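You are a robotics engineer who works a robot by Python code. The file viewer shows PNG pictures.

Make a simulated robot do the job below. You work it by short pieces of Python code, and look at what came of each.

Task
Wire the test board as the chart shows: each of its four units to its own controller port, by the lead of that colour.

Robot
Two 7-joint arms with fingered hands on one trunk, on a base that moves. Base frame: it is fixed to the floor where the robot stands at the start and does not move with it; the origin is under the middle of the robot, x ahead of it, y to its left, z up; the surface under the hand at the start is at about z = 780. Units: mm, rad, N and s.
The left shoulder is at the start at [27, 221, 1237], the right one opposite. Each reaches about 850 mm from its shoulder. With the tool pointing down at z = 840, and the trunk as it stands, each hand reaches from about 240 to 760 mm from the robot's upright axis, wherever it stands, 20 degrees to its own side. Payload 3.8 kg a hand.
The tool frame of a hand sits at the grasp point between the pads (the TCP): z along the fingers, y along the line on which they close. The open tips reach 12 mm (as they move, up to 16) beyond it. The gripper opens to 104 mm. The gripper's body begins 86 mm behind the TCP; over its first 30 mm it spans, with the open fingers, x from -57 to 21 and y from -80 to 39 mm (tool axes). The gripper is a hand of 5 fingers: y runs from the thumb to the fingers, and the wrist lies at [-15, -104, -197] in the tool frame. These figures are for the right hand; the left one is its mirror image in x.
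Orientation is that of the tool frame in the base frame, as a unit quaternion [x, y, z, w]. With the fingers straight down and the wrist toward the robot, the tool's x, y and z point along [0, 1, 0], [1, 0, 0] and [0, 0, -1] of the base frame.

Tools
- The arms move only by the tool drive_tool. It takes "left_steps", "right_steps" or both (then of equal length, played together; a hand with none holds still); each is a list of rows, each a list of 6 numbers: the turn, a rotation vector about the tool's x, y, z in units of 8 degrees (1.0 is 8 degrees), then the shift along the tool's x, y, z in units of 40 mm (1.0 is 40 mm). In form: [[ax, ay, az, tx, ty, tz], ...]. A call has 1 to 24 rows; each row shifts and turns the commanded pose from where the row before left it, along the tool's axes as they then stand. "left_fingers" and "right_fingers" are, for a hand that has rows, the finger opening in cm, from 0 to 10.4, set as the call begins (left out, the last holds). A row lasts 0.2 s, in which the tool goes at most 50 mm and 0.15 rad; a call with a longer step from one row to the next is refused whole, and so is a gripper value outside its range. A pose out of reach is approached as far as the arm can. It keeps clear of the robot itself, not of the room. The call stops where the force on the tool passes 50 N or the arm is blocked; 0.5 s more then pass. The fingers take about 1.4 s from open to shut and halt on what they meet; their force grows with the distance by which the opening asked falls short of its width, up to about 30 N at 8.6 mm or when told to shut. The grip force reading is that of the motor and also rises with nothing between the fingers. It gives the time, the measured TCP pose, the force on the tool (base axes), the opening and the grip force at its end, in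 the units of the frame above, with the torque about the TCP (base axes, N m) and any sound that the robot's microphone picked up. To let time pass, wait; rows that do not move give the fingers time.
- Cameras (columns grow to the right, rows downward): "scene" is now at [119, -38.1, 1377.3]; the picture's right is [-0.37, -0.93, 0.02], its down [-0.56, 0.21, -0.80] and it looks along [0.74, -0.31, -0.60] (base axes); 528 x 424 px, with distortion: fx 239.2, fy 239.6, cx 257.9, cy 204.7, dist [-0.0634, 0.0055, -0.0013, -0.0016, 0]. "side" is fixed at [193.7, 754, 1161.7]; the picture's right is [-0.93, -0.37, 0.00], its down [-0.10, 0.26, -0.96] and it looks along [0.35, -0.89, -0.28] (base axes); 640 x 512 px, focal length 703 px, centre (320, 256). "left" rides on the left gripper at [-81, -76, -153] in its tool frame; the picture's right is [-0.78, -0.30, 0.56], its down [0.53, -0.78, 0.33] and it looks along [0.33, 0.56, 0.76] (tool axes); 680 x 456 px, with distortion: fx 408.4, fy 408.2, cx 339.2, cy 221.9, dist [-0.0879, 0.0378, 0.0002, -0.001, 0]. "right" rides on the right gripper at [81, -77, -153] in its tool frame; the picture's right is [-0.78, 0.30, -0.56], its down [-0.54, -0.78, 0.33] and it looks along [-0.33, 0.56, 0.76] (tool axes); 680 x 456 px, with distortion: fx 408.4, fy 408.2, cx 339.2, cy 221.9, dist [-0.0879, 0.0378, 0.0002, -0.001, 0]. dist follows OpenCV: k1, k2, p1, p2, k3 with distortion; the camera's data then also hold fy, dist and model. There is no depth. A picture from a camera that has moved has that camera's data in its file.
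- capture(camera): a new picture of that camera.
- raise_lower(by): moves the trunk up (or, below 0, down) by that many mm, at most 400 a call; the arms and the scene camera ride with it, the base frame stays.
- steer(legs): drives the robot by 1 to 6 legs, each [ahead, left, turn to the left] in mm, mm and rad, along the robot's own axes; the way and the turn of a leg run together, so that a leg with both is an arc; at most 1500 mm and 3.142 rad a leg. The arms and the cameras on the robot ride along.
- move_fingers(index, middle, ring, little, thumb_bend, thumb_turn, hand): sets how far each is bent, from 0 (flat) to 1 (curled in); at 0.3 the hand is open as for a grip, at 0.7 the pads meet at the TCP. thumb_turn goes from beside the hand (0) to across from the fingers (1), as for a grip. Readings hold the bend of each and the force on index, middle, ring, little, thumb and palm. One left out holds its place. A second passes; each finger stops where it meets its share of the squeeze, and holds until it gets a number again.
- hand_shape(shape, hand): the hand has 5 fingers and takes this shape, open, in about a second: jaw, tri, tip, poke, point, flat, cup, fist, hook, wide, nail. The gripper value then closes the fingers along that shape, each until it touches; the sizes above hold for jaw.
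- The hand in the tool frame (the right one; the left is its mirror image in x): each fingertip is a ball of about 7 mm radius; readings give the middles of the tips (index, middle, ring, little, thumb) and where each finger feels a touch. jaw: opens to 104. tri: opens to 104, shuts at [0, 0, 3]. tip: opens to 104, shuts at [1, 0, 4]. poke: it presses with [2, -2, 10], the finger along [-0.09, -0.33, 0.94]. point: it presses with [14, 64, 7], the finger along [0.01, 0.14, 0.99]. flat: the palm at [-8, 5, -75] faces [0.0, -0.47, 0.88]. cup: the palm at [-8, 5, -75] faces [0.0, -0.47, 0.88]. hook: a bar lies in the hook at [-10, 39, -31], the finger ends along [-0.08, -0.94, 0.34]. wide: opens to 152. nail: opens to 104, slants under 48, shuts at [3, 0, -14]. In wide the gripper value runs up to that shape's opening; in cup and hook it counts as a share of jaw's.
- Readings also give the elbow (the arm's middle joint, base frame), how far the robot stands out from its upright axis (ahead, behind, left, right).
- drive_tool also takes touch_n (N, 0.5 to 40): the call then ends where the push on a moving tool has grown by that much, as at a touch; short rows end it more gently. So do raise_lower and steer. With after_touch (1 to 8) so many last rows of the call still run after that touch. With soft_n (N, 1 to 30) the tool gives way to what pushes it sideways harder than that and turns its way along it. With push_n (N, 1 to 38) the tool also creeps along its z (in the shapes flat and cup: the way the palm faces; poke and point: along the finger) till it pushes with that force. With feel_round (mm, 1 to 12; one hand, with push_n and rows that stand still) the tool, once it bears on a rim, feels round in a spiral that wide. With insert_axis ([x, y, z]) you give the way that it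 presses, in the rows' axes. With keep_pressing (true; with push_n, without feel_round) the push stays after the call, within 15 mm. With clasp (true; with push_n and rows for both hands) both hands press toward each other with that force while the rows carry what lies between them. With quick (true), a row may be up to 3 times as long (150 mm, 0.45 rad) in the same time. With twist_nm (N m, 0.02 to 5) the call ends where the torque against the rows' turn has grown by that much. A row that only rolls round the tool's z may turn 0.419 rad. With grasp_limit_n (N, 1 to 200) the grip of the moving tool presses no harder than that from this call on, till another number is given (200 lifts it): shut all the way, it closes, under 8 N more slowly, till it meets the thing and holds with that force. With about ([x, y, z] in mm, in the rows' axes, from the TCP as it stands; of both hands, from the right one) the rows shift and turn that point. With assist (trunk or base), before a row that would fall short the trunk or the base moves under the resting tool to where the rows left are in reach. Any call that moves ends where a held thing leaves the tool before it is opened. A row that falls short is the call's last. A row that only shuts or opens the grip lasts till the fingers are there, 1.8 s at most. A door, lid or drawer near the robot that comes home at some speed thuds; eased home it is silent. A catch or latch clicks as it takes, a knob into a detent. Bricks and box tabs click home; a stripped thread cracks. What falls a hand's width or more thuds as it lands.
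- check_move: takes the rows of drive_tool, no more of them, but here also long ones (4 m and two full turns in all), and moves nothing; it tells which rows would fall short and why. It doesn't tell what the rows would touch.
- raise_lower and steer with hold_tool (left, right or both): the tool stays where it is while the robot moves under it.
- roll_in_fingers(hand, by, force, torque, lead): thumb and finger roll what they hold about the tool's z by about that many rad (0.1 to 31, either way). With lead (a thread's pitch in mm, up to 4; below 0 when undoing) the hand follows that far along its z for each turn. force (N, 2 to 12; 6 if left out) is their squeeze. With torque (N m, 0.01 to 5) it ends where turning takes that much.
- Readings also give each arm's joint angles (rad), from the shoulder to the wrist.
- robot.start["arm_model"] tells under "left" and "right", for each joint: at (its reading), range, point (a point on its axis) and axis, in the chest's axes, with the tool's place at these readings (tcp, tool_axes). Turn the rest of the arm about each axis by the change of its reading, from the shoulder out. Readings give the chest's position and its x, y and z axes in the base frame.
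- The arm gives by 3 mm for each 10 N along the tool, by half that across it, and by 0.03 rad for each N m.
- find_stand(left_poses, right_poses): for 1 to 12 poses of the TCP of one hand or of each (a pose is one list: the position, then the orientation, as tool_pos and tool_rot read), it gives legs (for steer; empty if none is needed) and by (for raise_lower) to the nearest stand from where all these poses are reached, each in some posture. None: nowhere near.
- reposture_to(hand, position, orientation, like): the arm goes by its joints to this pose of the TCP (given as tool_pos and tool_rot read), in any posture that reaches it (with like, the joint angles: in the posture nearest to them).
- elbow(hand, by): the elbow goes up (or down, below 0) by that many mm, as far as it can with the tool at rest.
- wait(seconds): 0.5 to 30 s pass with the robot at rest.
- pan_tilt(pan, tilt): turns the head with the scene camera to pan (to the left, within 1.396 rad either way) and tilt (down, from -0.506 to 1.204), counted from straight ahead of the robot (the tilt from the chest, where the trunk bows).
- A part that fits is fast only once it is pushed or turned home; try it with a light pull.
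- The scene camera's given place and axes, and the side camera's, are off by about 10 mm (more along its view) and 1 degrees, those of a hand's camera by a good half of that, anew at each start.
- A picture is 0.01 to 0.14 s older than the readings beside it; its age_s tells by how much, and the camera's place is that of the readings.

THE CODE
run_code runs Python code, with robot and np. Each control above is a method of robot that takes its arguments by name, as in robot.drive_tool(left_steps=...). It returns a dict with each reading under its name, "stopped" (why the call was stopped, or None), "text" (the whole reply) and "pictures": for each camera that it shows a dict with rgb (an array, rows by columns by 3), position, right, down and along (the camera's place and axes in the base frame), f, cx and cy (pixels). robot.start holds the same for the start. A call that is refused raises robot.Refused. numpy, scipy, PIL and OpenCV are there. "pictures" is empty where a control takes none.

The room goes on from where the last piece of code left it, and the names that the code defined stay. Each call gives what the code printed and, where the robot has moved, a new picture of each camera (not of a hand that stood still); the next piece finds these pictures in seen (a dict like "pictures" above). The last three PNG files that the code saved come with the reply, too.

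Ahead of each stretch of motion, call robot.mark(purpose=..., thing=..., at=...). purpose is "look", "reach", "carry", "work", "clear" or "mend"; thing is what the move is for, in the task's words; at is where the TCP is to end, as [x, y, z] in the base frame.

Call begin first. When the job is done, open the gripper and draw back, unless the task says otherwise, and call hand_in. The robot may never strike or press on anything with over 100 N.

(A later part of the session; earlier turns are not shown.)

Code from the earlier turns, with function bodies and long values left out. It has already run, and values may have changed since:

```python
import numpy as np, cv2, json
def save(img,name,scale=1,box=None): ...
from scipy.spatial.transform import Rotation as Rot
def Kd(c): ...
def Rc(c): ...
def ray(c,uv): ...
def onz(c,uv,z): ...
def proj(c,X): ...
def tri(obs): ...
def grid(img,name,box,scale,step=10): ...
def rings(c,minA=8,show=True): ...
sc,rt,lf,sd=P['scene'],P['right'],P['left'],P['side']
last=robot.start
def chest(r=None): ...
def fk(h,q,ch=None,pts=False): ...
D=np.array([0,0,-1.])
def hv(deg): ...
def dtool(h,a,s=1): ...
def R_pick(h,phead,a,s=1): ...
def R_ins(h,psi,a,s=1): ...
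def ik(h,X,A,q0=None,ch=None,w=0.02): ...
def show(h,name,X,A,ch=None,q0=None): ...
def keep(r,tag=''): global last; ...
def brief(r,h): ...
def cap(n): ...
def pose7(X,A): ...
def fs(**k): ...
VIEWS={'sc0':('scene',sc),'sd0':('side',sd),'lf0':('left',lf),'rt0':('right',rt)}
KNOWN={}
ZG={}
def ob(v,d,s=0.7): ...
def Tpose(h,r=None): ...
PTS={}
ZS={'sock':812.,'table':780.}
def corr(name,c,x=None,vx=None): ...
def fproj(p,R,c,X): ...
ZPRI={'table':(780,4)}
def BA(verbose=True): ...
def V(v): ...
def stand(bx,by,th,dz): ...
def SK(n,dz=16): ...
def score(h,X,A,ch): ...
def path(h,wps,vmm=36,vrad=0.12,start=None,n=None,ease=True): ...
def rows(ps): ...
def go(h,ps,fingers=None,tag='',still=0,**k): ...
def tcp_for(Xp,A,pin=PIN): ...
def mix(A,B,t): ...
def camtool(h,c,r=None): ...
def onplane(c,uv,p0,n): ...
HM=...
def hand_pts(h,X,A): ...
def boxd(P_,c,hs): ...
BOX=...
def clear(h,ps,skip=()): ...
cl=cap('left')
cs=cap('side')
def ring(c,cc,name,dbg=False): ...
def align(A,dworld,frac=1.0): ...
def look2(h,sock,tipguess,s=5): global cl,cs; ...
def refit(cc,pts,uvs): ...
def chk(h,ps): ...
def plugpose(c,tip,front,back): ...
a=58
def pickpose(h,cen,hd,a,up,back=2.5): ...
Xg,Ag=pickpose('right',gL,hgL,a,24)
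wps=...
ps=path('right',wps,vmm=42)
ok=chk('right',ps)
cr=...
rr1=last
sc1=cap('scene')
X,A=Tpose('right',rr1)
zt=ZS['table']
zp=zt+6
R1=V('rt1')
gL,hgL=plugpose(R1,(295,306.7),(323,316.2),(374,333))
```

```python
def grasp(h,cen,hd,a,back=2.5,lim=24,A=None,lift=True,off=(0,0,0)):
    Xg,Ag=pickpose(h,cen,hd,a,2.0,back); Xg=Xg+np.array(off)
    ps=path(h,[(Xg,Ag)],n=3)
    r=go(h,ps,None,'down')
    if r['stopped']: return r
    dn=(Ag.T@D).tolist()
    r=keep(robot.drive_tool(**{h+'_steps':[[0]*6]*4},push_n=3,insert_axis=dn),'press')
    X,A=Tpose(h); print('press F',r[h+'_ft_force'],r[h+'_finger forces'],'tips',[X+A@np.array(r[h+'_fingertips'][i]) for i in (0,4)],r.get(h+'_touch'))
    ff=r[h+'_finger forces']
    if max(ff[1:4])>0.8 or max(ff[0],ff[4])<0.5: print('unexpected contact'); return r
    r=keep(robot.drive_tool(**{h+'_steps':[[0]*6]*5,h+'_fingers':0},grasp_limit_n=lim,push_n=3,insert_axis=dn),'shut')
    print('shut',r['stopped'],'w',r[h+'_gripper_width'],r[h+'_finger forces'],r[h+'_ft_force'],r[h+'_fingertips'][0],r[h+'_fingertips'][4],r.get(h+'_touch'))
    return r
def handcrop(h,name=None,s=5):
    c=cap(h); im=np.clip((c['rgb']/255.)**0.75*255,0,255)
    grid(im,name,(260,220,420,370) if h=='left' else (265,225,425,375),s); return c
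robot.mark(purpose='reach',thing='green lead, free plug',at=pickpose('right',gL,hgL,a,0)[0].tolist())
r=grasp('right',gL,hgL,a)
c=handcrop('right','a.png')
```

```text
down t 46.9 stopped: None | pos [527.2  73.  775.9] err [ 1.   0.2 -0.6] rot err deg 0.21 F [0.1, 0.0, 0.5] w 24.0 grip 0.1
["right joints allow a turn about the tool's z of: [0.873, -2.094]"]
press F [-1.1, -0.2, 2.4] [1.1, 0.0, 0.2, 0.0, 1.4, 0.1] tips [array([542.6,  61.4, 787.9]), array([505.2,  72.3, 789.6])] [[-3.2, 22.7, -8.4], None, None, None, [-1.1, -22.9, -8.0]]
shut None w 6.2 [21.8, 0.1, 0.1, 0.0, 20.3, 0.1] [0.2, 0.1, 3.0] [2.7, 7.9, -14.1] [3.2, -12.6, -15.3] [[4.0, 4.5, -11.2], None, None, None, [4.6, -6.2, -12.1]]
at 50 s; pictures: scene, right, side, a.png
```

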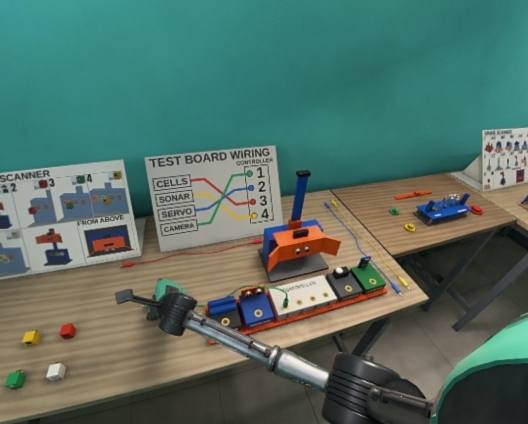

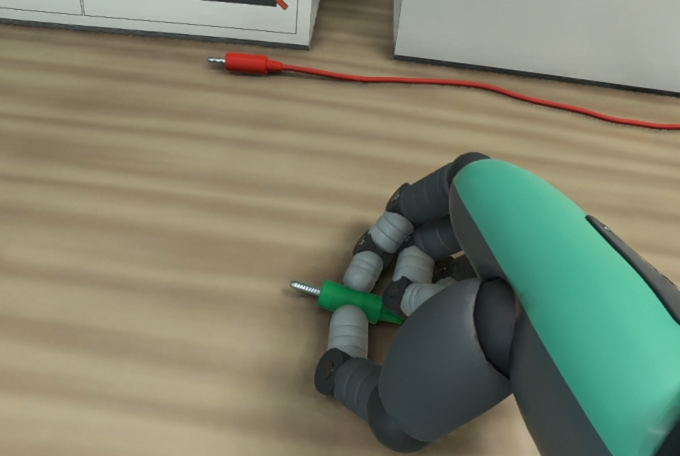

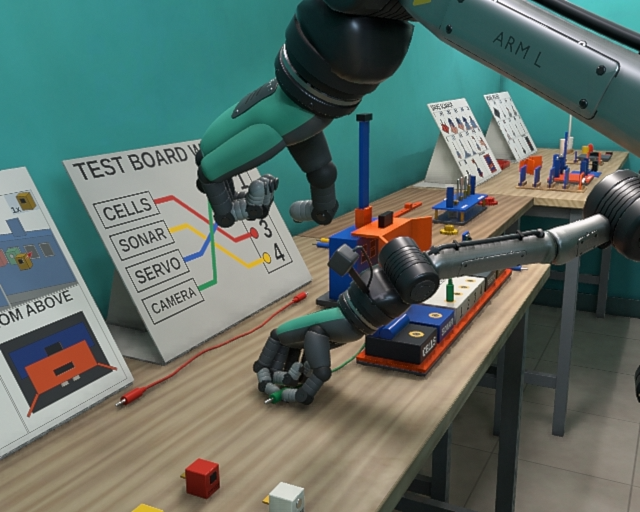

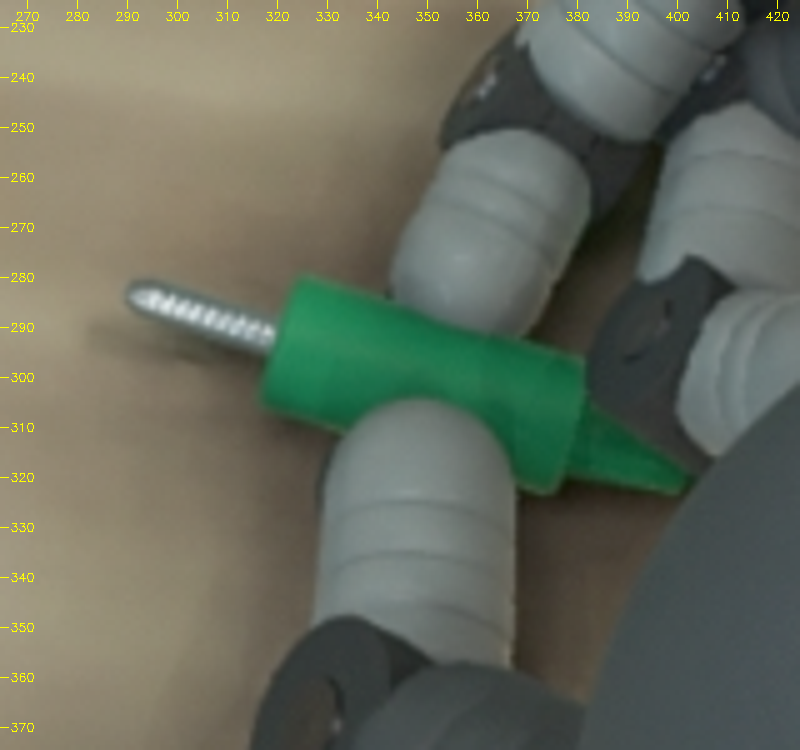

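```python
X,A=Tpose('right'); Rr=corr('right',c)
t_=onz(Rr,(289.7,283),zp); b_=onz(Rr,(378,310),zp)
TIPR=A.T@(t_-X); dR=A.T@(t_-b_); dR/=np.linalg.norm(dR); print(TIPR,np.round(dR,3).tolist(),np.degrees(np.arctan2(dR[0],dR[2])))
Ai=R_ins('right',50,64)
def W(p,t,A0,A1,tip): 
    M=mix(A0,A1,t); return (tcp_for(p,M,tip),M)
sk=PTS['camera']
wps=[(X+[0,-2,20],A),W([505,50,865],0.1,A,Ai,TIPR),W([455,-90,925],0.35,A,Ai,TIPR),W([430,-270,925],0.65,A,Ai,TIPR),W([420,-440,905],0.9,A,Ai,TIPR),W(sk+[12,8,45],1,A,Ai,TIPR),W(sk+[0,0,12],1,A,Ai,TIPR)]
ps=path('right',wps,vmm=36,vrad=0.11)
ok=chk('right',ps); clear('right',ps)
```

```text
[27.1 -1.8  2.8] [0.848, -0.016, 0.53] 58.01485472112667
22 rows: every row is in reach
{'table': (-2, 0, 5)}
at 50 s; pictures: scene, side
```

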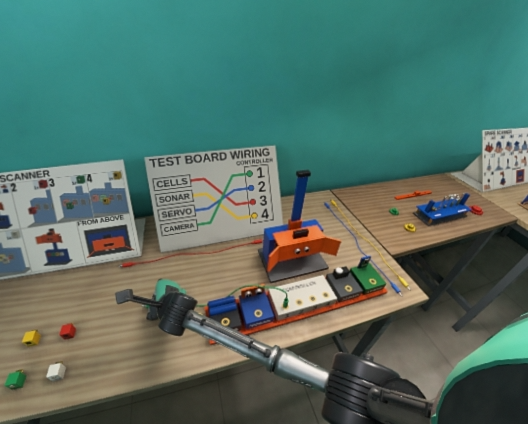

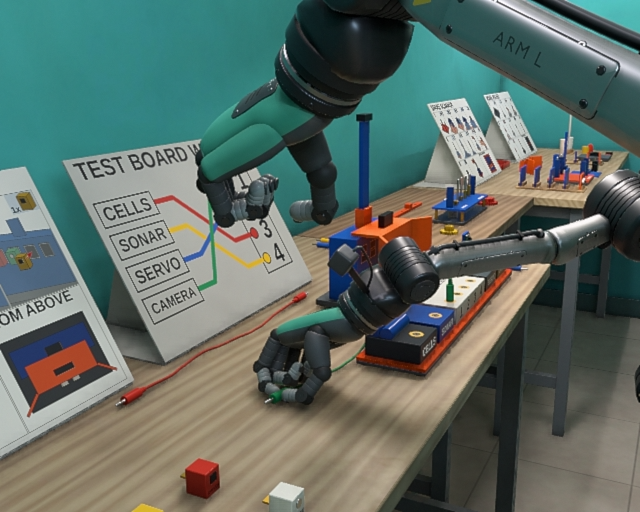

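```python
def carry_path(h,wps,**k):
    X,A=Tpose(h)
    s=(X+[0,0,17],A)
    return [(X,A),(X+[0,0,7],A)]+path(h,wps,start=s,**k)
ps=carry_path('right',wps[1:],vmm=36,vrad=0.11)
ok=chk('right',ps)
def look2(h,sock,tipguess,s=5):
    global cl,cs
    cl=cap(h); cs=cap('side')
    cc=corr(h,cl); u=proj(cc,tipguess)[0]; x,y=int(u[0]),int(u[1])
    if h=='left': box=(x-125,y-55,x+65,y+75)
    else: box=(x-65,y-55,x+125,y+75)
    im=np.clip((cl['rgb']/255.)**0.7*255,0,255)
    grid(im,'a.png',box,6)
    u2=proj(V('sd0'),tipguess)[0]; x,y=int(u2[0]),int(u2[1])
    grid(cs['rgb'],'b.png',(x-25,y-42,x+30,y+18),14,5)
    print('hand px: tip guess',u,'socket',proj(cc,PTS[sock])[0],'| side px: tip',u2,'socket',proj(V('sd0'),PTS[sock])[0])
if ok:
    robot.mark(purpose='carry',thing='green lead, plug to the CAMERA socket',at=ps[-1][0].tolist())
    r=go('right',ps,None,'carry gL'); print(r['right_finger forces'],r.get('right_touch'),r['right_joint angles'])
    X,A=Tpose('right'); look2('right','camera',X+A@TIPR)
```

```text
24 rows: every row is in reach
carry gL t 55.2 stopped: stopped in row 24 (right hand): the held thing left the tool; the commanded pose is now the measured one | pos [ 371.2 -513.2  855.6] err [-2.3  0.7 -1.3] rot err deg 0.42 F [0.3, 0.4, 0.7] w 0.2 grip 23.9
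["right joints allow a turn about the tool's z of: [5.236, -1.571]", 'stopped in row 24 (right hand): the held thing left the tool; the commanded pose is now the measured one']
[0.1, 0.0, 0.0, 0.0, 0.1, 0.0] None [0.066, 1.719, -1.147, 1.89, -1.33, -0.819, 1.597]
hand px: tip guess [287.3 281.7] socket [265.  273.1] | side px: tip [493.9 253.2] socket [492.4 258.6]
at 55 s; pictures: scene, right, side, a.png, b.png
```

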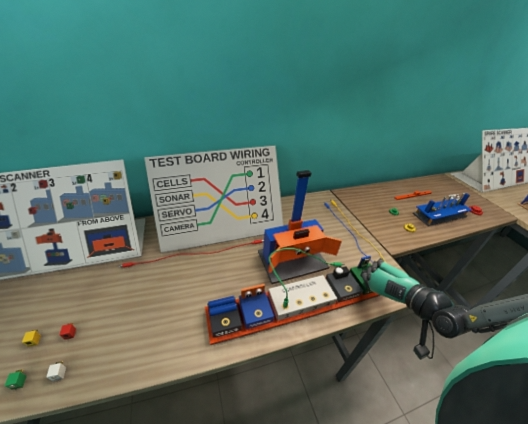

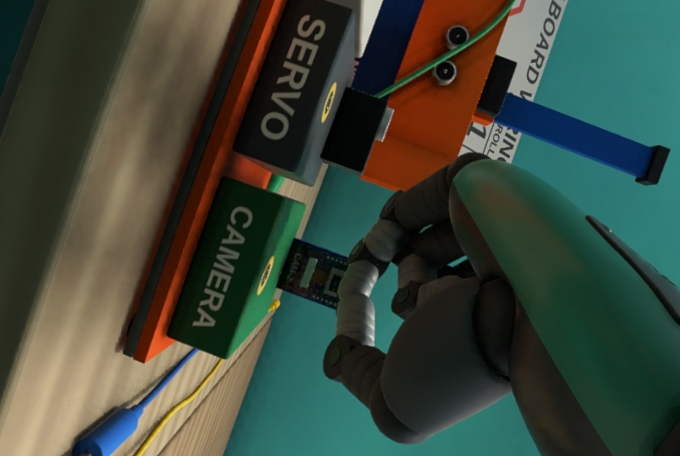

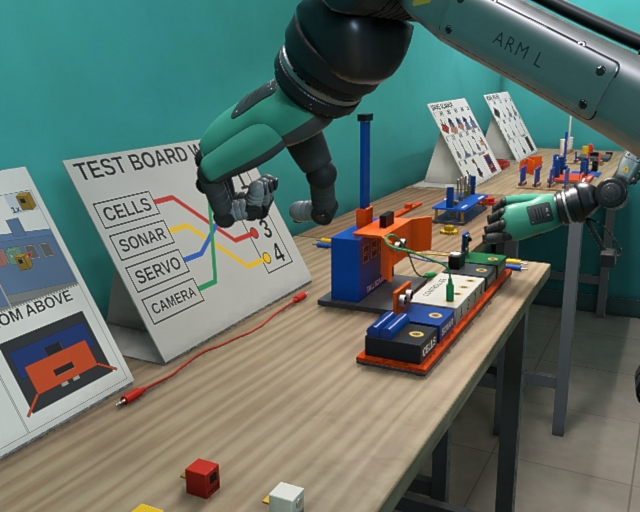

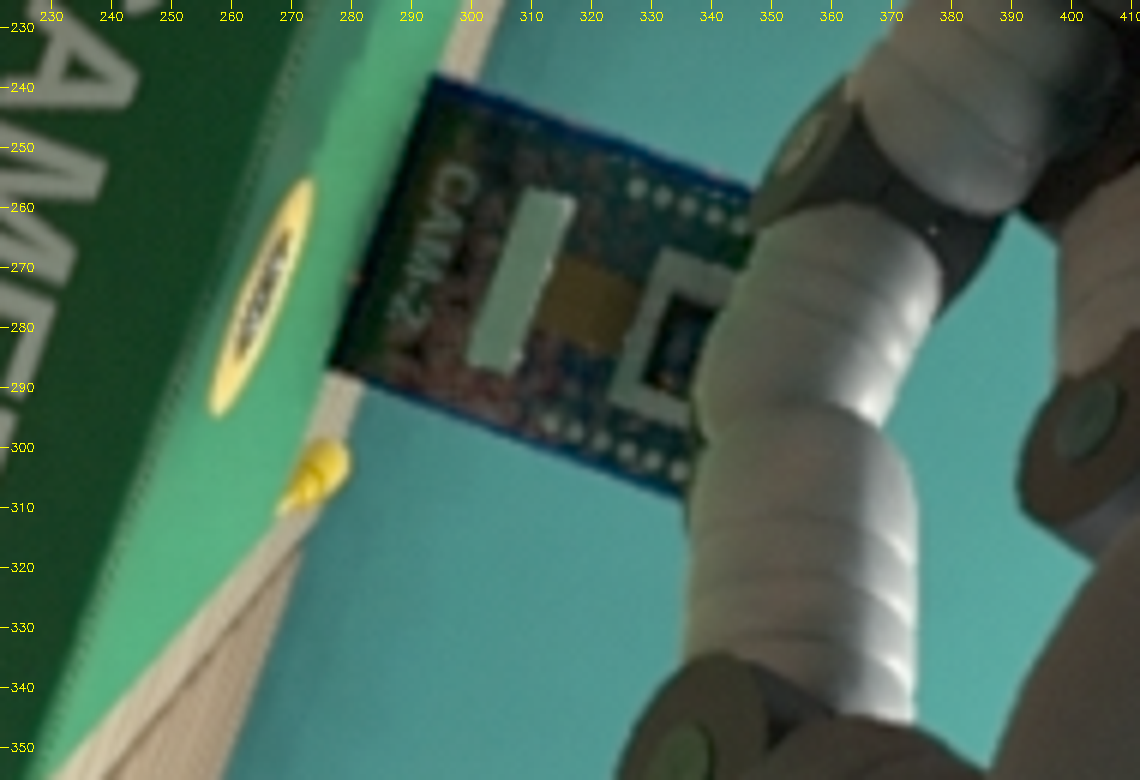

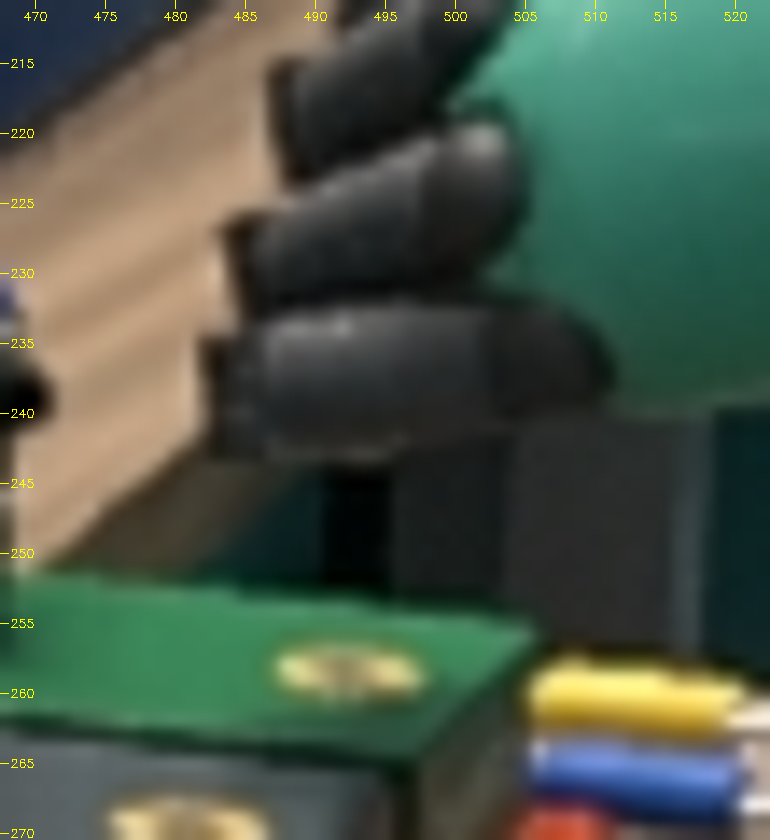

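```python
sc2=cap('scene'); cs=cap('side'); cr2=cap('right'); rr2=last
grid(sc2['rgb'],'a.png',(240,200,380,320),8)
grid(cs['rgb'],'b.png',(305,195,485,325),6.5)
grid(sc['rgb'],'c.png',(240,200,380,320),6)
print(proj(V('sd0'),[PTS[n] for n in ['sbFR','sbBL','boxBL','wLtop','wLbot','wRtop','wRbot']]))
```

```text
[[426.6 279.2]
 [315.4 299.1]
 [328.4 237.4]
 [387.5 241.9]
 [386.9 281.4]
 [431.7 216.2]
 [430.8 249.5]]
at 55 s; pictures: a.png, b.png, c.png
```

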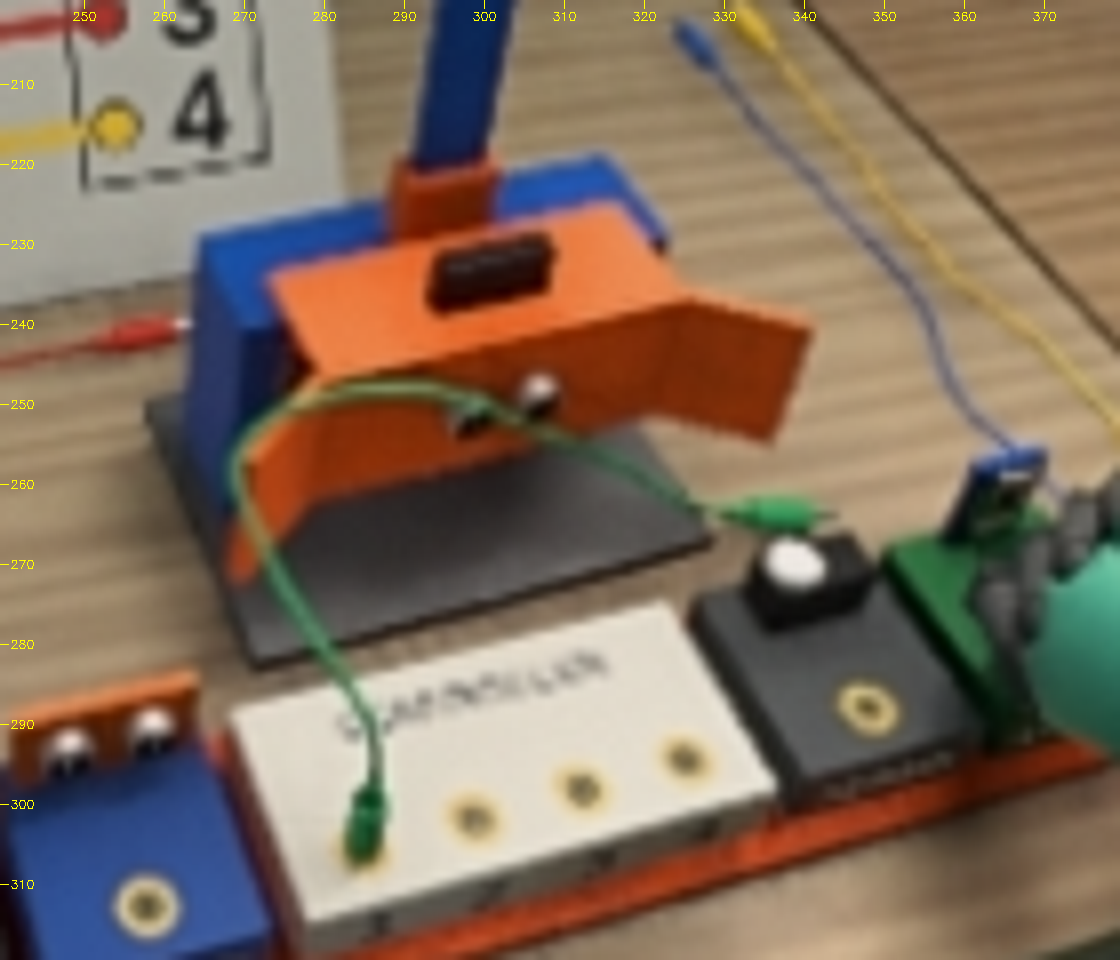

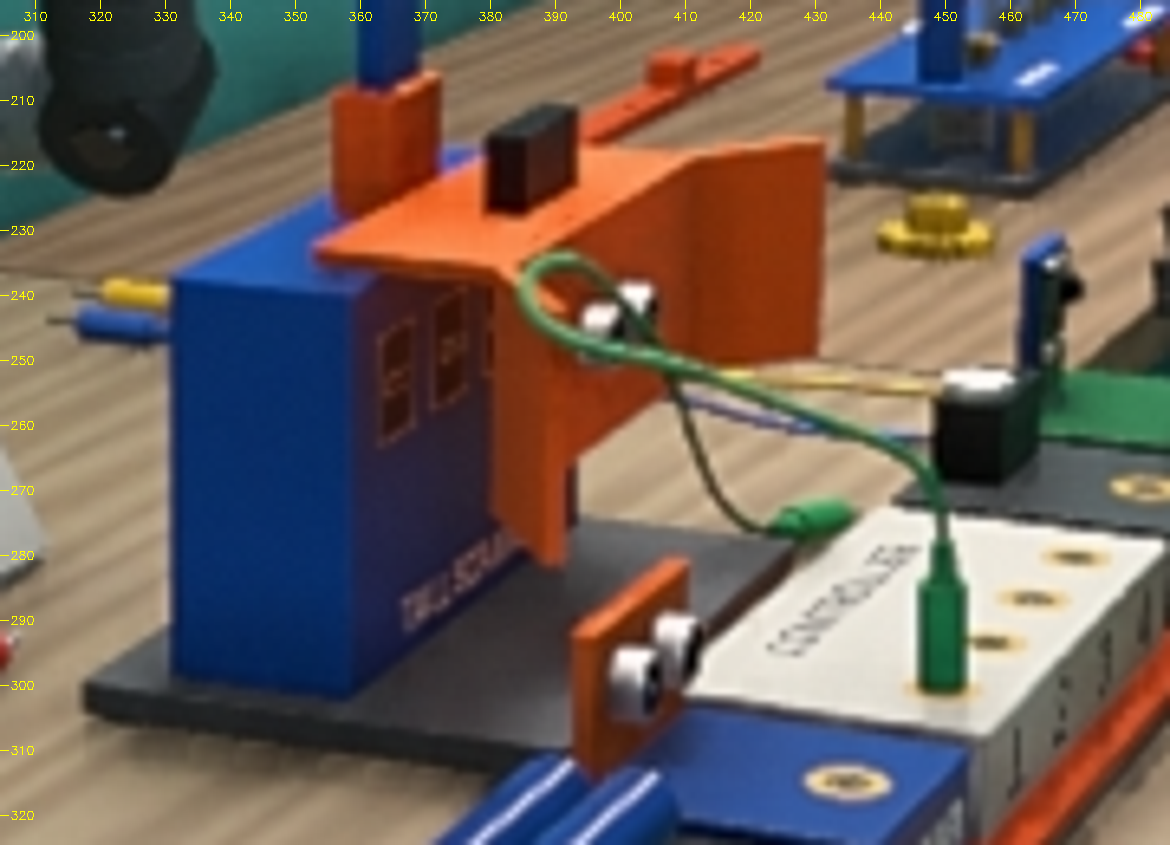

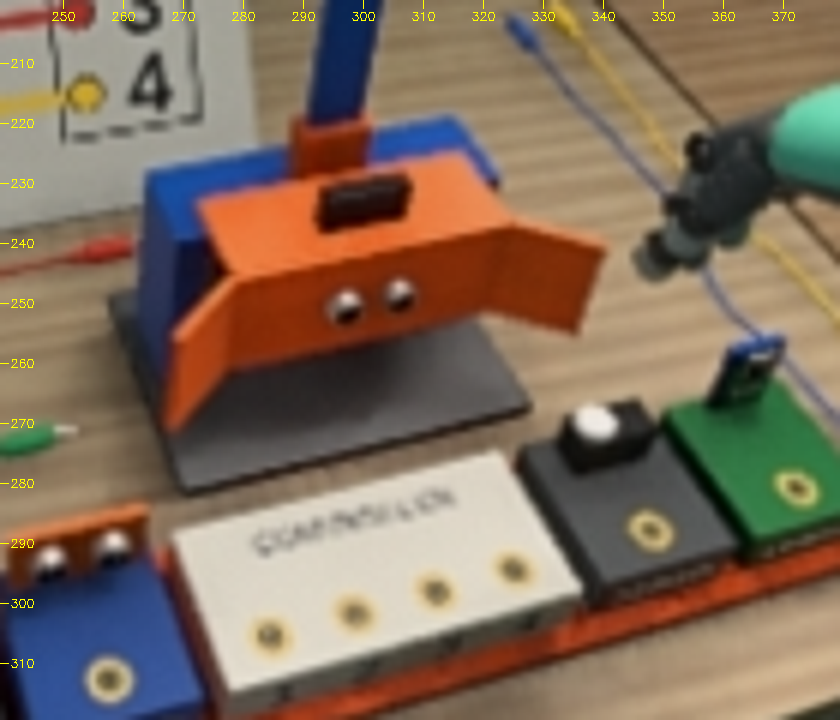

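```python
Sc2=corr('scene',sc2); Sd=V('sd0'); R2=corr('right',cr2)
print('check p3',proj(Sc2,PTS['p3']),proj(Sc2,PTS['camera']))
print('plug back',tri([(Sc2,(333.5,263.7)),(Sd,(426.3,275.3))]),onz(Sc2,(333.5,263.7),zp))
print('plug front',tri([(Sc2,(341,263.7)),(Sd,(433.5,273.5))]),onz(Sc2,(341,263.7),zp),'tip',onz(Sc2,(343.5,263.7),zp),'relief',onz(Sc2,(330,263.6),zp))
def curve3(c1,pts1,c2,pts2):
    p2=np.array(pts2,float); t=np.r_[0,np.cumsum(np.linalg.norm(np.diff(p2,axis=0),axis=1))]; tt=np.linspace(0,t[-1],200)
    q=np.c_[np.interp(tt,t,p2[:,0]),np.interp(tt,t,p2[:,1])]; out=[]
    for p in pts1:
        res=[tri([(c1,p),(c2,u)]) for u in q]; k=int(np.argmin([e[0]+e[1] for _,e in res])); out.append(res[k][0]); print(p,q[k],res[k][0],res[k][1])
    return out
print('P1->wing'); curve3(Sc2,[(286,292),(282,284),(277,275),(272,266),(269,258),(271.5,253)],Sd,[(449.5,272),(446,265),(440,262),(425,256.5),(410,251.5),(398,248.5),(390,245.5),(385.5,241),(385,237),(388,234.5)])
print('wing->plug'); curve3(Sc2,[(280,248.5),(290,247.7),(300,250.5),(310,255),(320,260.5),(327,263.5)],Sd,[(388,234.5),(392,234),(397,236.5),(403,243),(408,252),(411,261),(415,270),(419,275),(423,276)])
print('wingL corner',tri([(Sc2,(269.8,257.5)),(Sd,(390.5,243.5))]),'wingR',tri([(Sc2,(340.8,241)),(Sd,(431.3,216.3))]),'sbFR',tri([(Sc2,(328,267)),(Sd,(426.5,278.3))]))
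print('servo back',onz(Sc2,(326,275.5),ZS['sock']),'cam back',onz(Sc2,(350,268.5),ZS['sock']),onz(Sc2,(370,263),ZS['sock']))
```

```text
check p3 [[312.1 298.2]] [[372.4 281. ]]
plug back (array([ 475.7, -463.3,  788.7]), [0.4, 0.4]) [ 476.5 -464.7  786.5]
plug front (array([ 468.1, -487.4,  786.3]), [0.1, 0.1]) [ 467.8 -487.2  786.5] tip [ 465.  -494.8  786.5] relief [ 480.8 -454.4  786.5]
P1->wing
(286, 292) [447.1 267.2] [ 394.6 -246.4  871.2] [0.0, 0.0]
(282, 284) [435.2 260.2] [ 412.2 -243.3  881.1] [0.0, 0.0]
(277, 275) [419.7 254.7] [ 435.3 -240.3  888.3] [0.1, 0.1]
(272, 266) [402.9 249.7] [ 460.5 -237.7  894.3] [0.1, 0.1]
(269, 258) [389.2 244.7] [ 482.3 -238.6  900.1] [0.1, 0.1]
(271.5, 253) [385.3 239.6] [ 491.8 -249.5  904.6] [0.1, 0.1]
wing->plug
(280, 248.5) [388.  234.5] [ 495.8 -275.7  906.8] [0.5, 0.5]
(290, 247.7) [393.1 234.6] [ 495.6 -305.8  899.6] [0.0, 0.0]
(300, 250.5) [401.1 240.9] [ 490.5 -336.3  882.4] [0.1, 0.1]
(310, 255) [408.3 252.9] [ 487.1 -372.   853.2] [0.1, 0.1]
(320, 260.5) [414.7 269.4] [ 485.9 -414.5  812.6] [0.0, 0.0]
(327, 263.5) [421.3 275.6] [ 479.8 -440.4  794.4] [0.1, 0.1]
wingL corner (array([ 481.2, -240.4,  901.9]), [0.4, 0.4]) wingR (array([ 466.9, -450. ,  902.5]), [0.6, 0.6]) sbFR (array([ 469.4, -437.8,  791. ]), [0.2, 0.2])
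servo back [ 429.2 -396.2  819.3] cam back [ 424.3 -477.   819.3] [ 418.5 -548.2  819.3]
at 55 s; pictures: none, as the robot has not moved
```

```python
HM[4]=((-3,-17,-15),8); HM[5]=((-3,-37,-15),10); HM[6]=((-4,-45,-48),12)
BOX['wingR']=((481,-437,871),(15,14,32)); BOX['plate']=((401,-303,785),(50,247,5)); BOX['board']=((404,-303,800),(38,240,20))
Apush=R_pick('right',85,70)
THB=np.array([0,-47,2.5])
thumb0=np.array([451.5,-480,zt+10])
Xpush=tcp_for(thumb0,Apush,THB)
X,A=Tpose('right')
wps=[(X+[5,-8,40],mix(A,Apush,0.15)),(np.array([450,-510,915.]),mix(A,Apush,0.7)),(Xpush+[0,-12,55],Apush)]
ps=path('right',wps,vmm=30,vrad=0.13)
ok=chk('right',ps); clear('right',ps); clear('right',[(Xpush,Apush)])
if ok:
    robot.mark(purpose='mend',thing='green lead, dropped plug',at=Xpush.tolist())
    r=go('right',ps,8.0,'pre push'); brief(r,'right')
    cr=cap('right'); save(cr['rgb'],'a.png',2)
```

```text
15 rows: every row is in reach
{'pcb': (23, 13, 5)}
{'table': (17, 0, 5), 'board': (22, 0, 6), 'pcb': (19, 0, 7), 'plate': (22, 0, 5)}
pre push t 59.0 stopped: None | pos [ 497.4 -497.3  848.1] err [-0.8 -0.4  0.2] rot err deg 0.27 F [0.0, 0.2, -1.4] w 81.7 grip 0.0
["right joints allow a turn about the tool's z of: [0.698, 0.0]"]
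t 59.0 stopped None
  tool_pos [497.4, -497.3, 848.1]
  ft_force [0.0, 0.2, -1.4]
  gripper_width 81.7
  finger_force 0.0
  finger forces [0.1, 0.0, 0.1, 0.0, 0.0, 0.0]
  bend [0.39, 0.93, 0.95, 0.96, 0.39, 0.99]
  fingertips [[0.2, 47.3, 3.9], [-8.9, -3.0, -46.9], [-25.1, -6.4, -55.9], [-35.6, -8.1, -62.4], [-0.1, -47.9, 3.1]]
  joint angles [-1.152, 2.065, 0.208, 1.22, 0.454, 0.436, 1.894]
  elbow [173.9, -476.9, 1259.5]
at 59 s; pictures: scene, right, side, a.png
```

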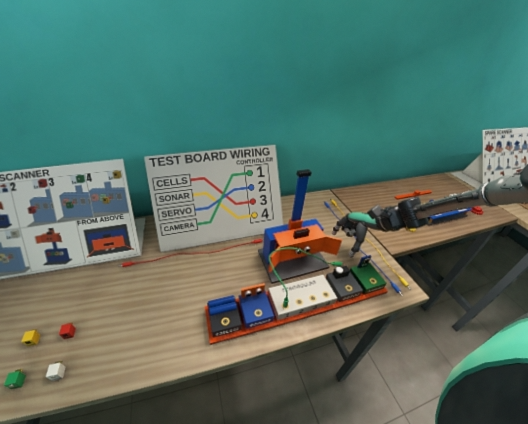

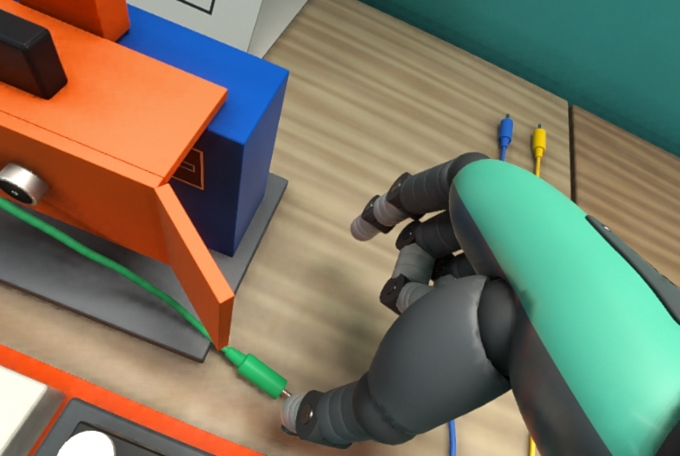

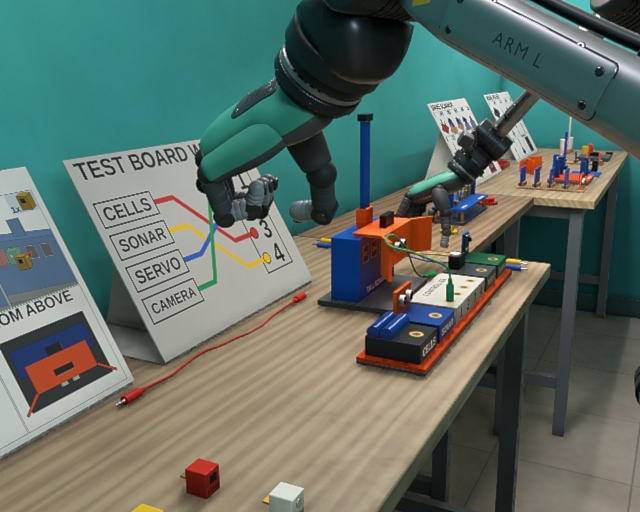

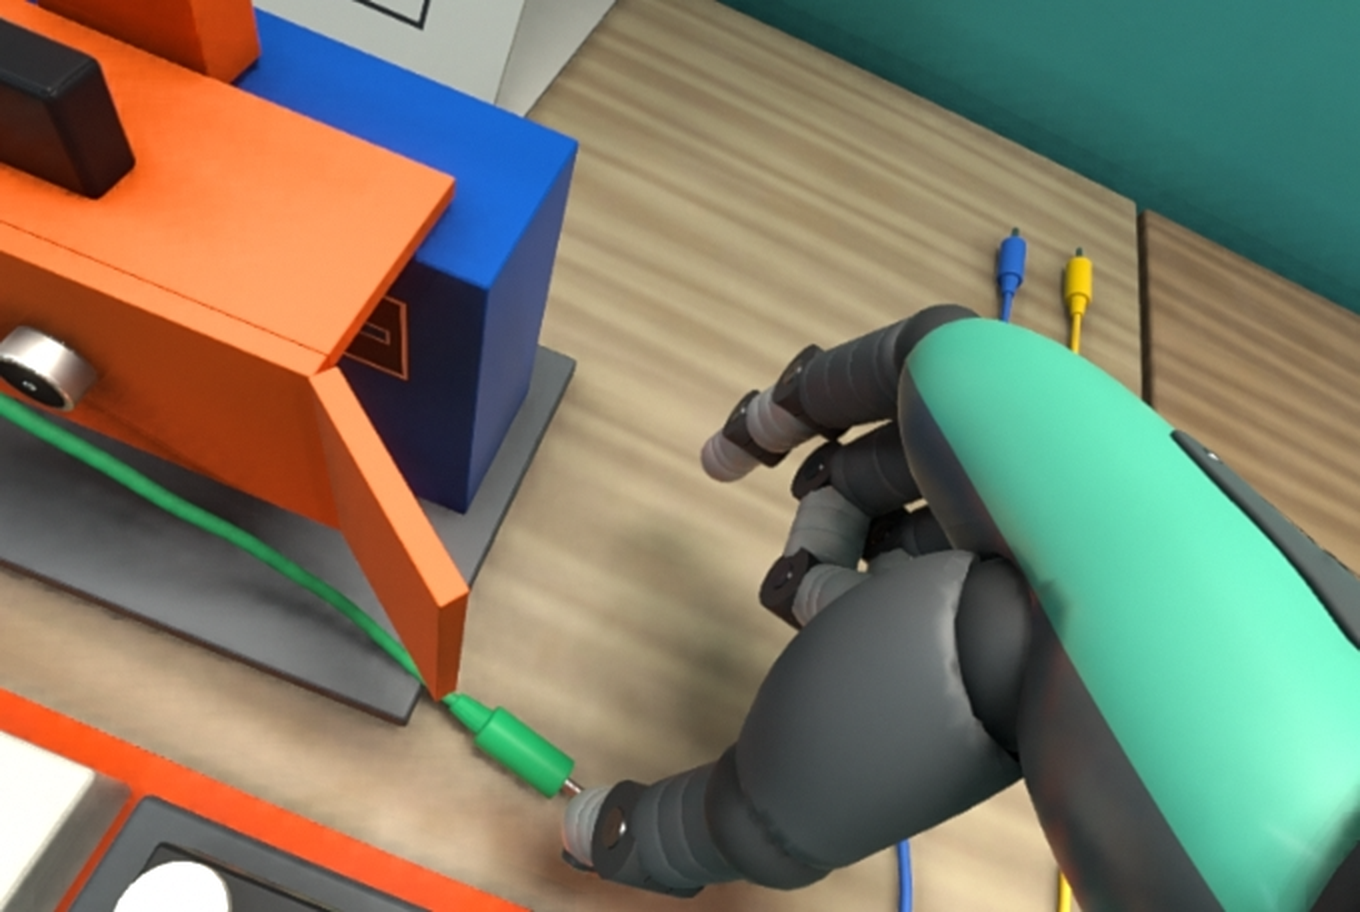

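```python
Rr=corr('right',cr)
f_=onz(Rr,(281.5,389),zp); b_=onz(Rr,(245,364),zp); print('front',f_,'back',b_,'heading',np.degrees(np.arctan2(*(f_-b_)[[1,0]])))
print('plate edge',[onz(Rr,p,790.5) for p in [(0,344.5),(130,400),(262,454.5)]],'unit back',onz(Rr,(75,398.5),ZS['sock']),onz(Rr,(200,452),ZS['sock']))
print('wing',onz(Rr,(221,302),902),onz(Rr,(233,296),902),onz(Rr,(158,188),902),'scan base',onz(Rr,(201,360),788),onz(Rr,(287.5,180),788))
print('far blue',onz(Rr,(507.5,114.5),zp),onz(Rr,(504.5,138),zp),'yel',onz(Rr,(539.5,124),zp),onz(Rr,(538.5,150),zp))
X,A=Tpose('right'); print(proj(Rr,X+A@np.array([0,-47.9,3.1])),proj(Rr,X+A@np.array([0,47.3,3.5])))
th0=np.array([452,-479,zt+10]); th1=th0+hv(-8)*25
ps=path('right',[(tcp_for(th0+[0,-2,12],Apush,THB),Apush),(tcp_for(th0,Apush,THB),Apush)],vmm=22)
ps+=path('right',[(tcp_for(th1,Apush,THB),Apush)],start=ps[-1],n=4)[1:]
ok=chk('right',ps)
```

```text
front [ 466.7 -487.8  786.5] back [ 473.6 -464.9  786.5] heading -106.72778746551022
plate edge [array([ 446.5, -350.1,  790.5]), array([ 440.3, -417.9,  790.5]), array([ 433.8, -487.2,  790.5])] unit back [ 433.3 -403.   819.3] [ 427.7 -459.1  819.3]
wing [ 465.8 -452.6  902. ] [ 468.7 -455.2  902. ] [ 494.6 -420.2  902. ] scan base [ 468.5 -442.3  788. ] [ 598.1 -450.9  788. ]
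far blue [ 764.5 -626.   786.5] [ 729.2 -622.3  786.5] yel [ 770.7 -662.8  786.5] [ 731.9 -659.1  786.5]
[[300.5 415. ]] [[364.4 227.2]]
8 rows: right hand would fall short: row 1, 2, 3, 4, 5, 6, 7 (row 1: joint 1 at its end (1 is at the shoulder); short by 5.0 mm and 0.0 rad; another posture of the arm reaches the last pose; with assist the robot looks for a place from which the rows are in reach)
at 59 s; pictures: scene, side
```

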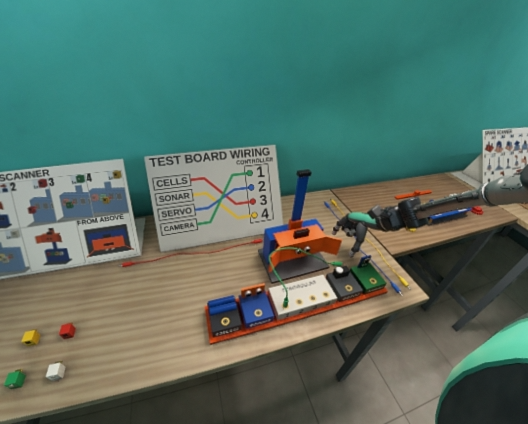

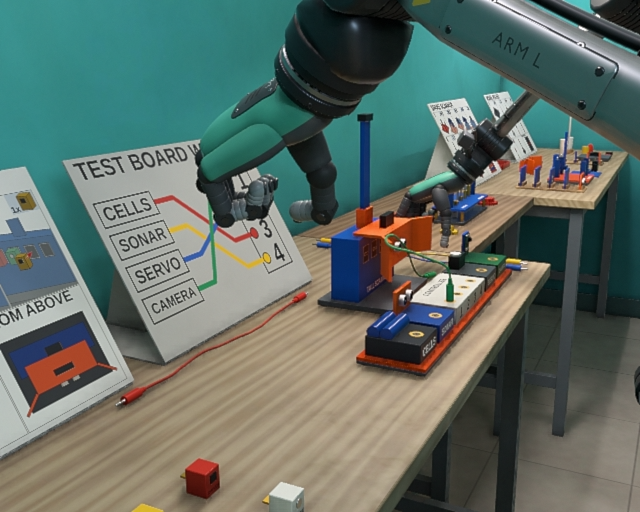

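```python
print(PTS['blueFtip'],PTS['yelFtip'])
VIEWS['rt3']=('right',cr); rr3=last
r=keep(robot.elbow(hand='right',by=-220),'elbow'); print(r['stopped'],r['right_joint angles'],r['right_elbow'],r['right_tool_pos'])
th0=np.array([451,-479,zt+10]); th1=th0+hv(-8)*26
ps=path('right',[(tcp_for(th0+[0,-2,12],Apush,THB),Apush),(tcp_for(th0,Apush,THB),Apush)],vmm=22)
ps2=path('right',[(tcp_for(th1,Apush,THB),Apush)],start=ps[-1],n=5)
ok=chk('right',ps+ps2[1:])
if ok:
    r=go('right',ps+ps2[1:],None,'nudge',still=1); print(r['right_finger forces'],r.get('right_touch'))
    cr=cap('right'); grid(cr['rgb'],'a.png',(150,230,420,456),4.5,20)
```

```text
[ 768.  -620.1  786.5] [ 773.1 -656.6  786.5]
None [-1.152, 2.065, 0.208, 1.222, 0.452, 0.435, 1.895] [173.9, -476.9, 1259.5] [497.8, -496.9, 848.1]
9 rows: right hand would fall short: row 1, 2, 3, 4, 6, 7, 8 (row 1: joint 1 at its end (1 is at the shoulder); short by 5.0 mm and 0.0 rad; another posture of the arm reaches the last pose; with assist the robot looks for a place from which the rows are in reach)
at 60 s; pictures: scene, side
```

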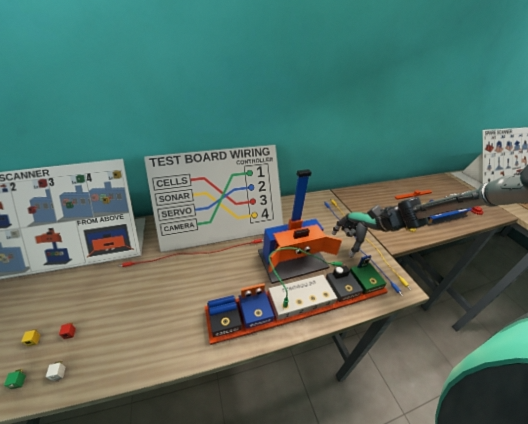

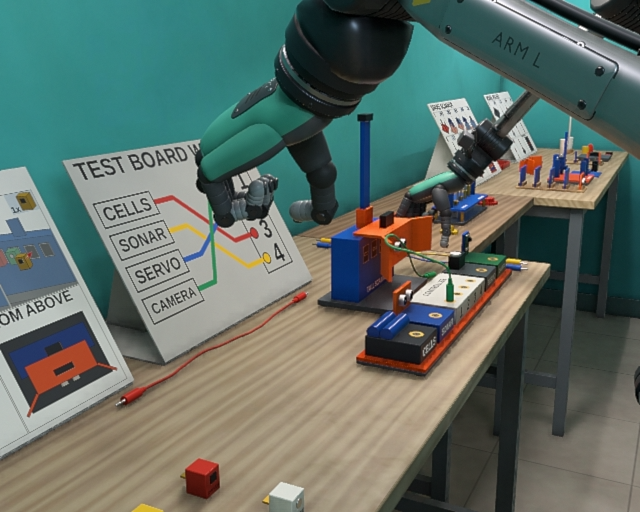

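```python
print(last['text'].split('\n')[-3:])
q0=np.array(last['right_joint angles']); X,A=Tpose('right')
Xt=tcp_for(th0+[0,-12,55],Apush,THB)
for seed in [[0.3,1.2,-0.8,1.2,0,-0.3,1.8],[0.3,0.9,-0.5,1.2,0,-0.3,1.6],[0.3,0.6,0,1.2,0,-0.5,1.2],[-0.2,1.3,-0.6,1.2,0.3,0,1.8],[0.5,0.3,0.3,1.2,0,-0.5,1.0],[0.6,1.1,-1.2,1.2,-0.5,-0.3,2.4]]:
    q,e,ea=ik('right',Xt,Apush,seed)
    pp=[fk('right',q0+(q-q0)*t) for t in np.linspace(0,1,21)]
    dev=np.array([p[0]-X for p in pp])
    print(np.round(q,2).tolist(),round(e),'elb',fk('right',q,pts=True)[2][3].round(0),'dev min',dev.min(0).round(0),'max',dev.max(0).round(0)); clear('right',pp)
```

```text
['chest position: [-14.4, 0.6, 1237.8]', 'chest axes: [[0.9983, 0.0, -0.0586], [0.0, 1.0, 0.0], [0.0586, 0.0, 0.9983]]', 'head pan, tilt: [-0.384, 0.588]']
[0.21, 0.98, -0.07, 1.22, 1.48, -0.9, -0.25] 0 elb [  79. -462. 1079.] dev min [ -64. -232.  -11.] max [17.  1. 86.]
{'pcb': (17, 19, 6)}
[0.21, 0.89, 0.06, 1.22, 1.36, -0.98, -0.26] 0 elb [  82. -448. 1059.] dev min [ -68. -240.  -12.] max [18.  1. 90.]
{'pcb': (16, 19, 6)}
[0.25, 0.71, 0.27, 1.22, 1.14, -1.13, -0.32] 0 elb [  94. -417. 1029.] dev min [ -78. -257.  -13.] max [ 20.   1. 102.]
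{'pcb': (15, 19, 6)}
[0.93, 1.34, -1.35, 1.22, -0.9, 0.52, 2.72] 0 elb [ 103. -498. 1180.] dev min [ -97. -142.   -7.] max [-0.  1. 62.]
{'pcb': (0, 18, 5)}
[0.3, 0.59, 0.41, 1.22, 0.98, -1.24, -0.38] 0 elb [ 109. -392. 1013.] dev min [ -86. -272.  -13.] max [ 23.   1. 113.]
{'pcb': (15, 19, 6)}
[1.17, 1.34, -1.65, 1.22, -0.76, 0.49, 2.65] 0 elb [ 110. -498. 1192.] dev min [-108. -153.  -14.] max [-0.  1. 63.]
{'board': (20, 17, 5), 'pcb': (-1, 18, 5)}
at 60 s; pictures: none, as the robot has not moved
```

```python
X,A=Tpose('right')
ps=path('right',[(X+[0,-35,85],A)],vmm=36)
Xt=X+[0,-35,85]
q,e,ea=ik('right',Xt,Apush,[0.25,0.71,0.27,1.22,1.14,-1.13,-0.32]); print(np.round(q,2),e)
if chk('right',ps):
    r=go('right',ps,None,'up'); q0=np.array(r['right_joint angles']); print(q0.tolist())
    pp=[fk('right',q0+(q-q0)*t) for t in np.linspace(0,1,21)]; dev=np.array([p[0]-Xt for p in pp]); print(dev.min(0),dev.max(0)); clear('right',pp)
    try:
        r=keep(robot.reposture_to(hand='right',position=Xt.tolist(),orientation=Rot.from_matrix(Apush).as_quat().tolist(),like=q.tolist()),'repost')
        print(r['stopped'],r['time_s'],r['right_joint angles'],r['right_elbow'],r['right_tool_pos'])
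    except robot.Refused as ex: print('refused',ex)
```

```text
[ 0.3  0.9  0.3  1.2  1.2 -1.2 -0.3] 3.852456176382385e-05
4 rows: every row is in reach
up t 60.8 stopped: None | pos [ 498.6 -531.   933.6] err [0.8 0.9 0.5] rot err deg 0.13 F [-0.4, 0.3, -0.3] w 81.7 grip 0.1
["right joints allow a turn about the tool's z of: [0.698, -0.349]"]
[-0.796, 2.112, -0.098, 1.239, 0.36, 0.567, 2.061]
[ -26.3 -209.9   -9.5] [39.7  1.3 85.5]
{}
None 64.9 [0.307, 0.874, 0.258, 1.239, 1.234, -1.25, -0.255] [96.2, -449.4, 1068.9] [498.9, -530.8, 933.1]
at 65 s; pictures: scene, right, side
```

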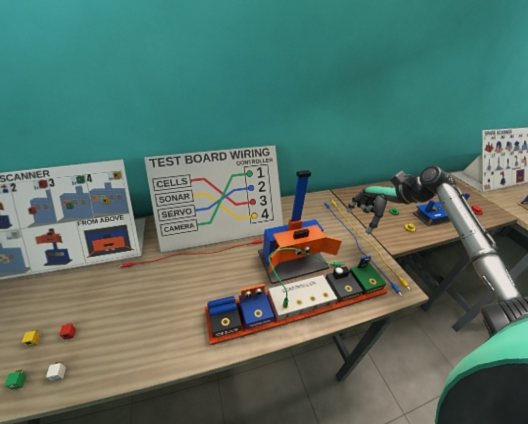

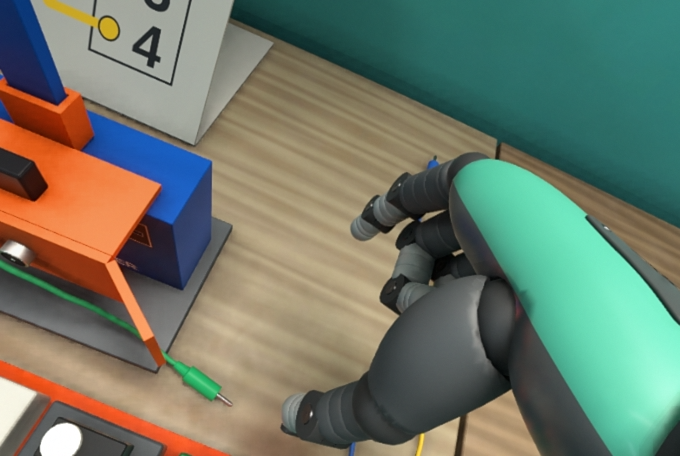

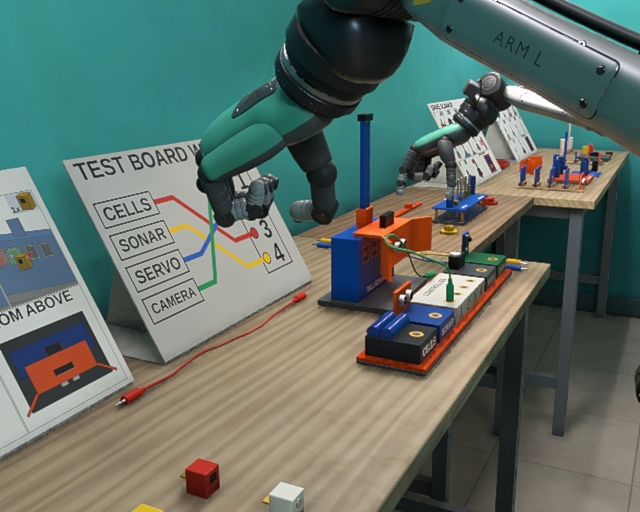

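```python
cr=cap('right'); Rr=corr('right',cr)
print(onz(Rr,(215.5,393),zp),onz(Rr,(188,375),zp),onz(Rr,(232,404.5),zp))
th0=np.array([451,-479,zt+10]); th1=th0+hv(-8)*26
ps=path('right',[(tcp_for(th0+[4,-14,60],Apush,THB),Apush),(tcp_for(th0+[0,-2,14],Apush,THB),Apush),(tcp_for(th0,Apush,THB),Apush)],vmm=26)
ps2=path('right',[(tcp_for(th1,Apush,THB),Apush)],start=ps[-1],n=5)
pall=ps+[ps[-1]]+ps2[1:]
ok=chk('right',pall)
if ok:
    r=go('right',pall,None,'nudge',still=1); print(r['right_finger forces'],r.get('right_touch'),r['right_joint angles'])
    cr=cap('right'); grid(cr['rgb'],'a.png',(150,230,420,456),4.5,20)
```

```text
[ 466.2 -484.9  786.5] [ 472.3 -462.3  786.5] [ 462.1 -498.5  786.5]
13 rows: every row is in reach
nudge t 67.8 stopped: None | pos [ 521.8 -487.7  792.1] err [-1.7 -0.1 -0.8] rot err deg 0.16 F [-0.8, -0.6, -0.4] w 81.7 grip 0.0
["right joints allow a turn about the tool's z of: [1.92, -0.349]"]
[0.0, 0.0, 0.0, 0.0, 0.1, 0.0] None [0.386, 0.663, 0.133, 0.96, 1.164, -1.005, -0.457]
at 68 s; pictures: scene, right, side, a.png
```

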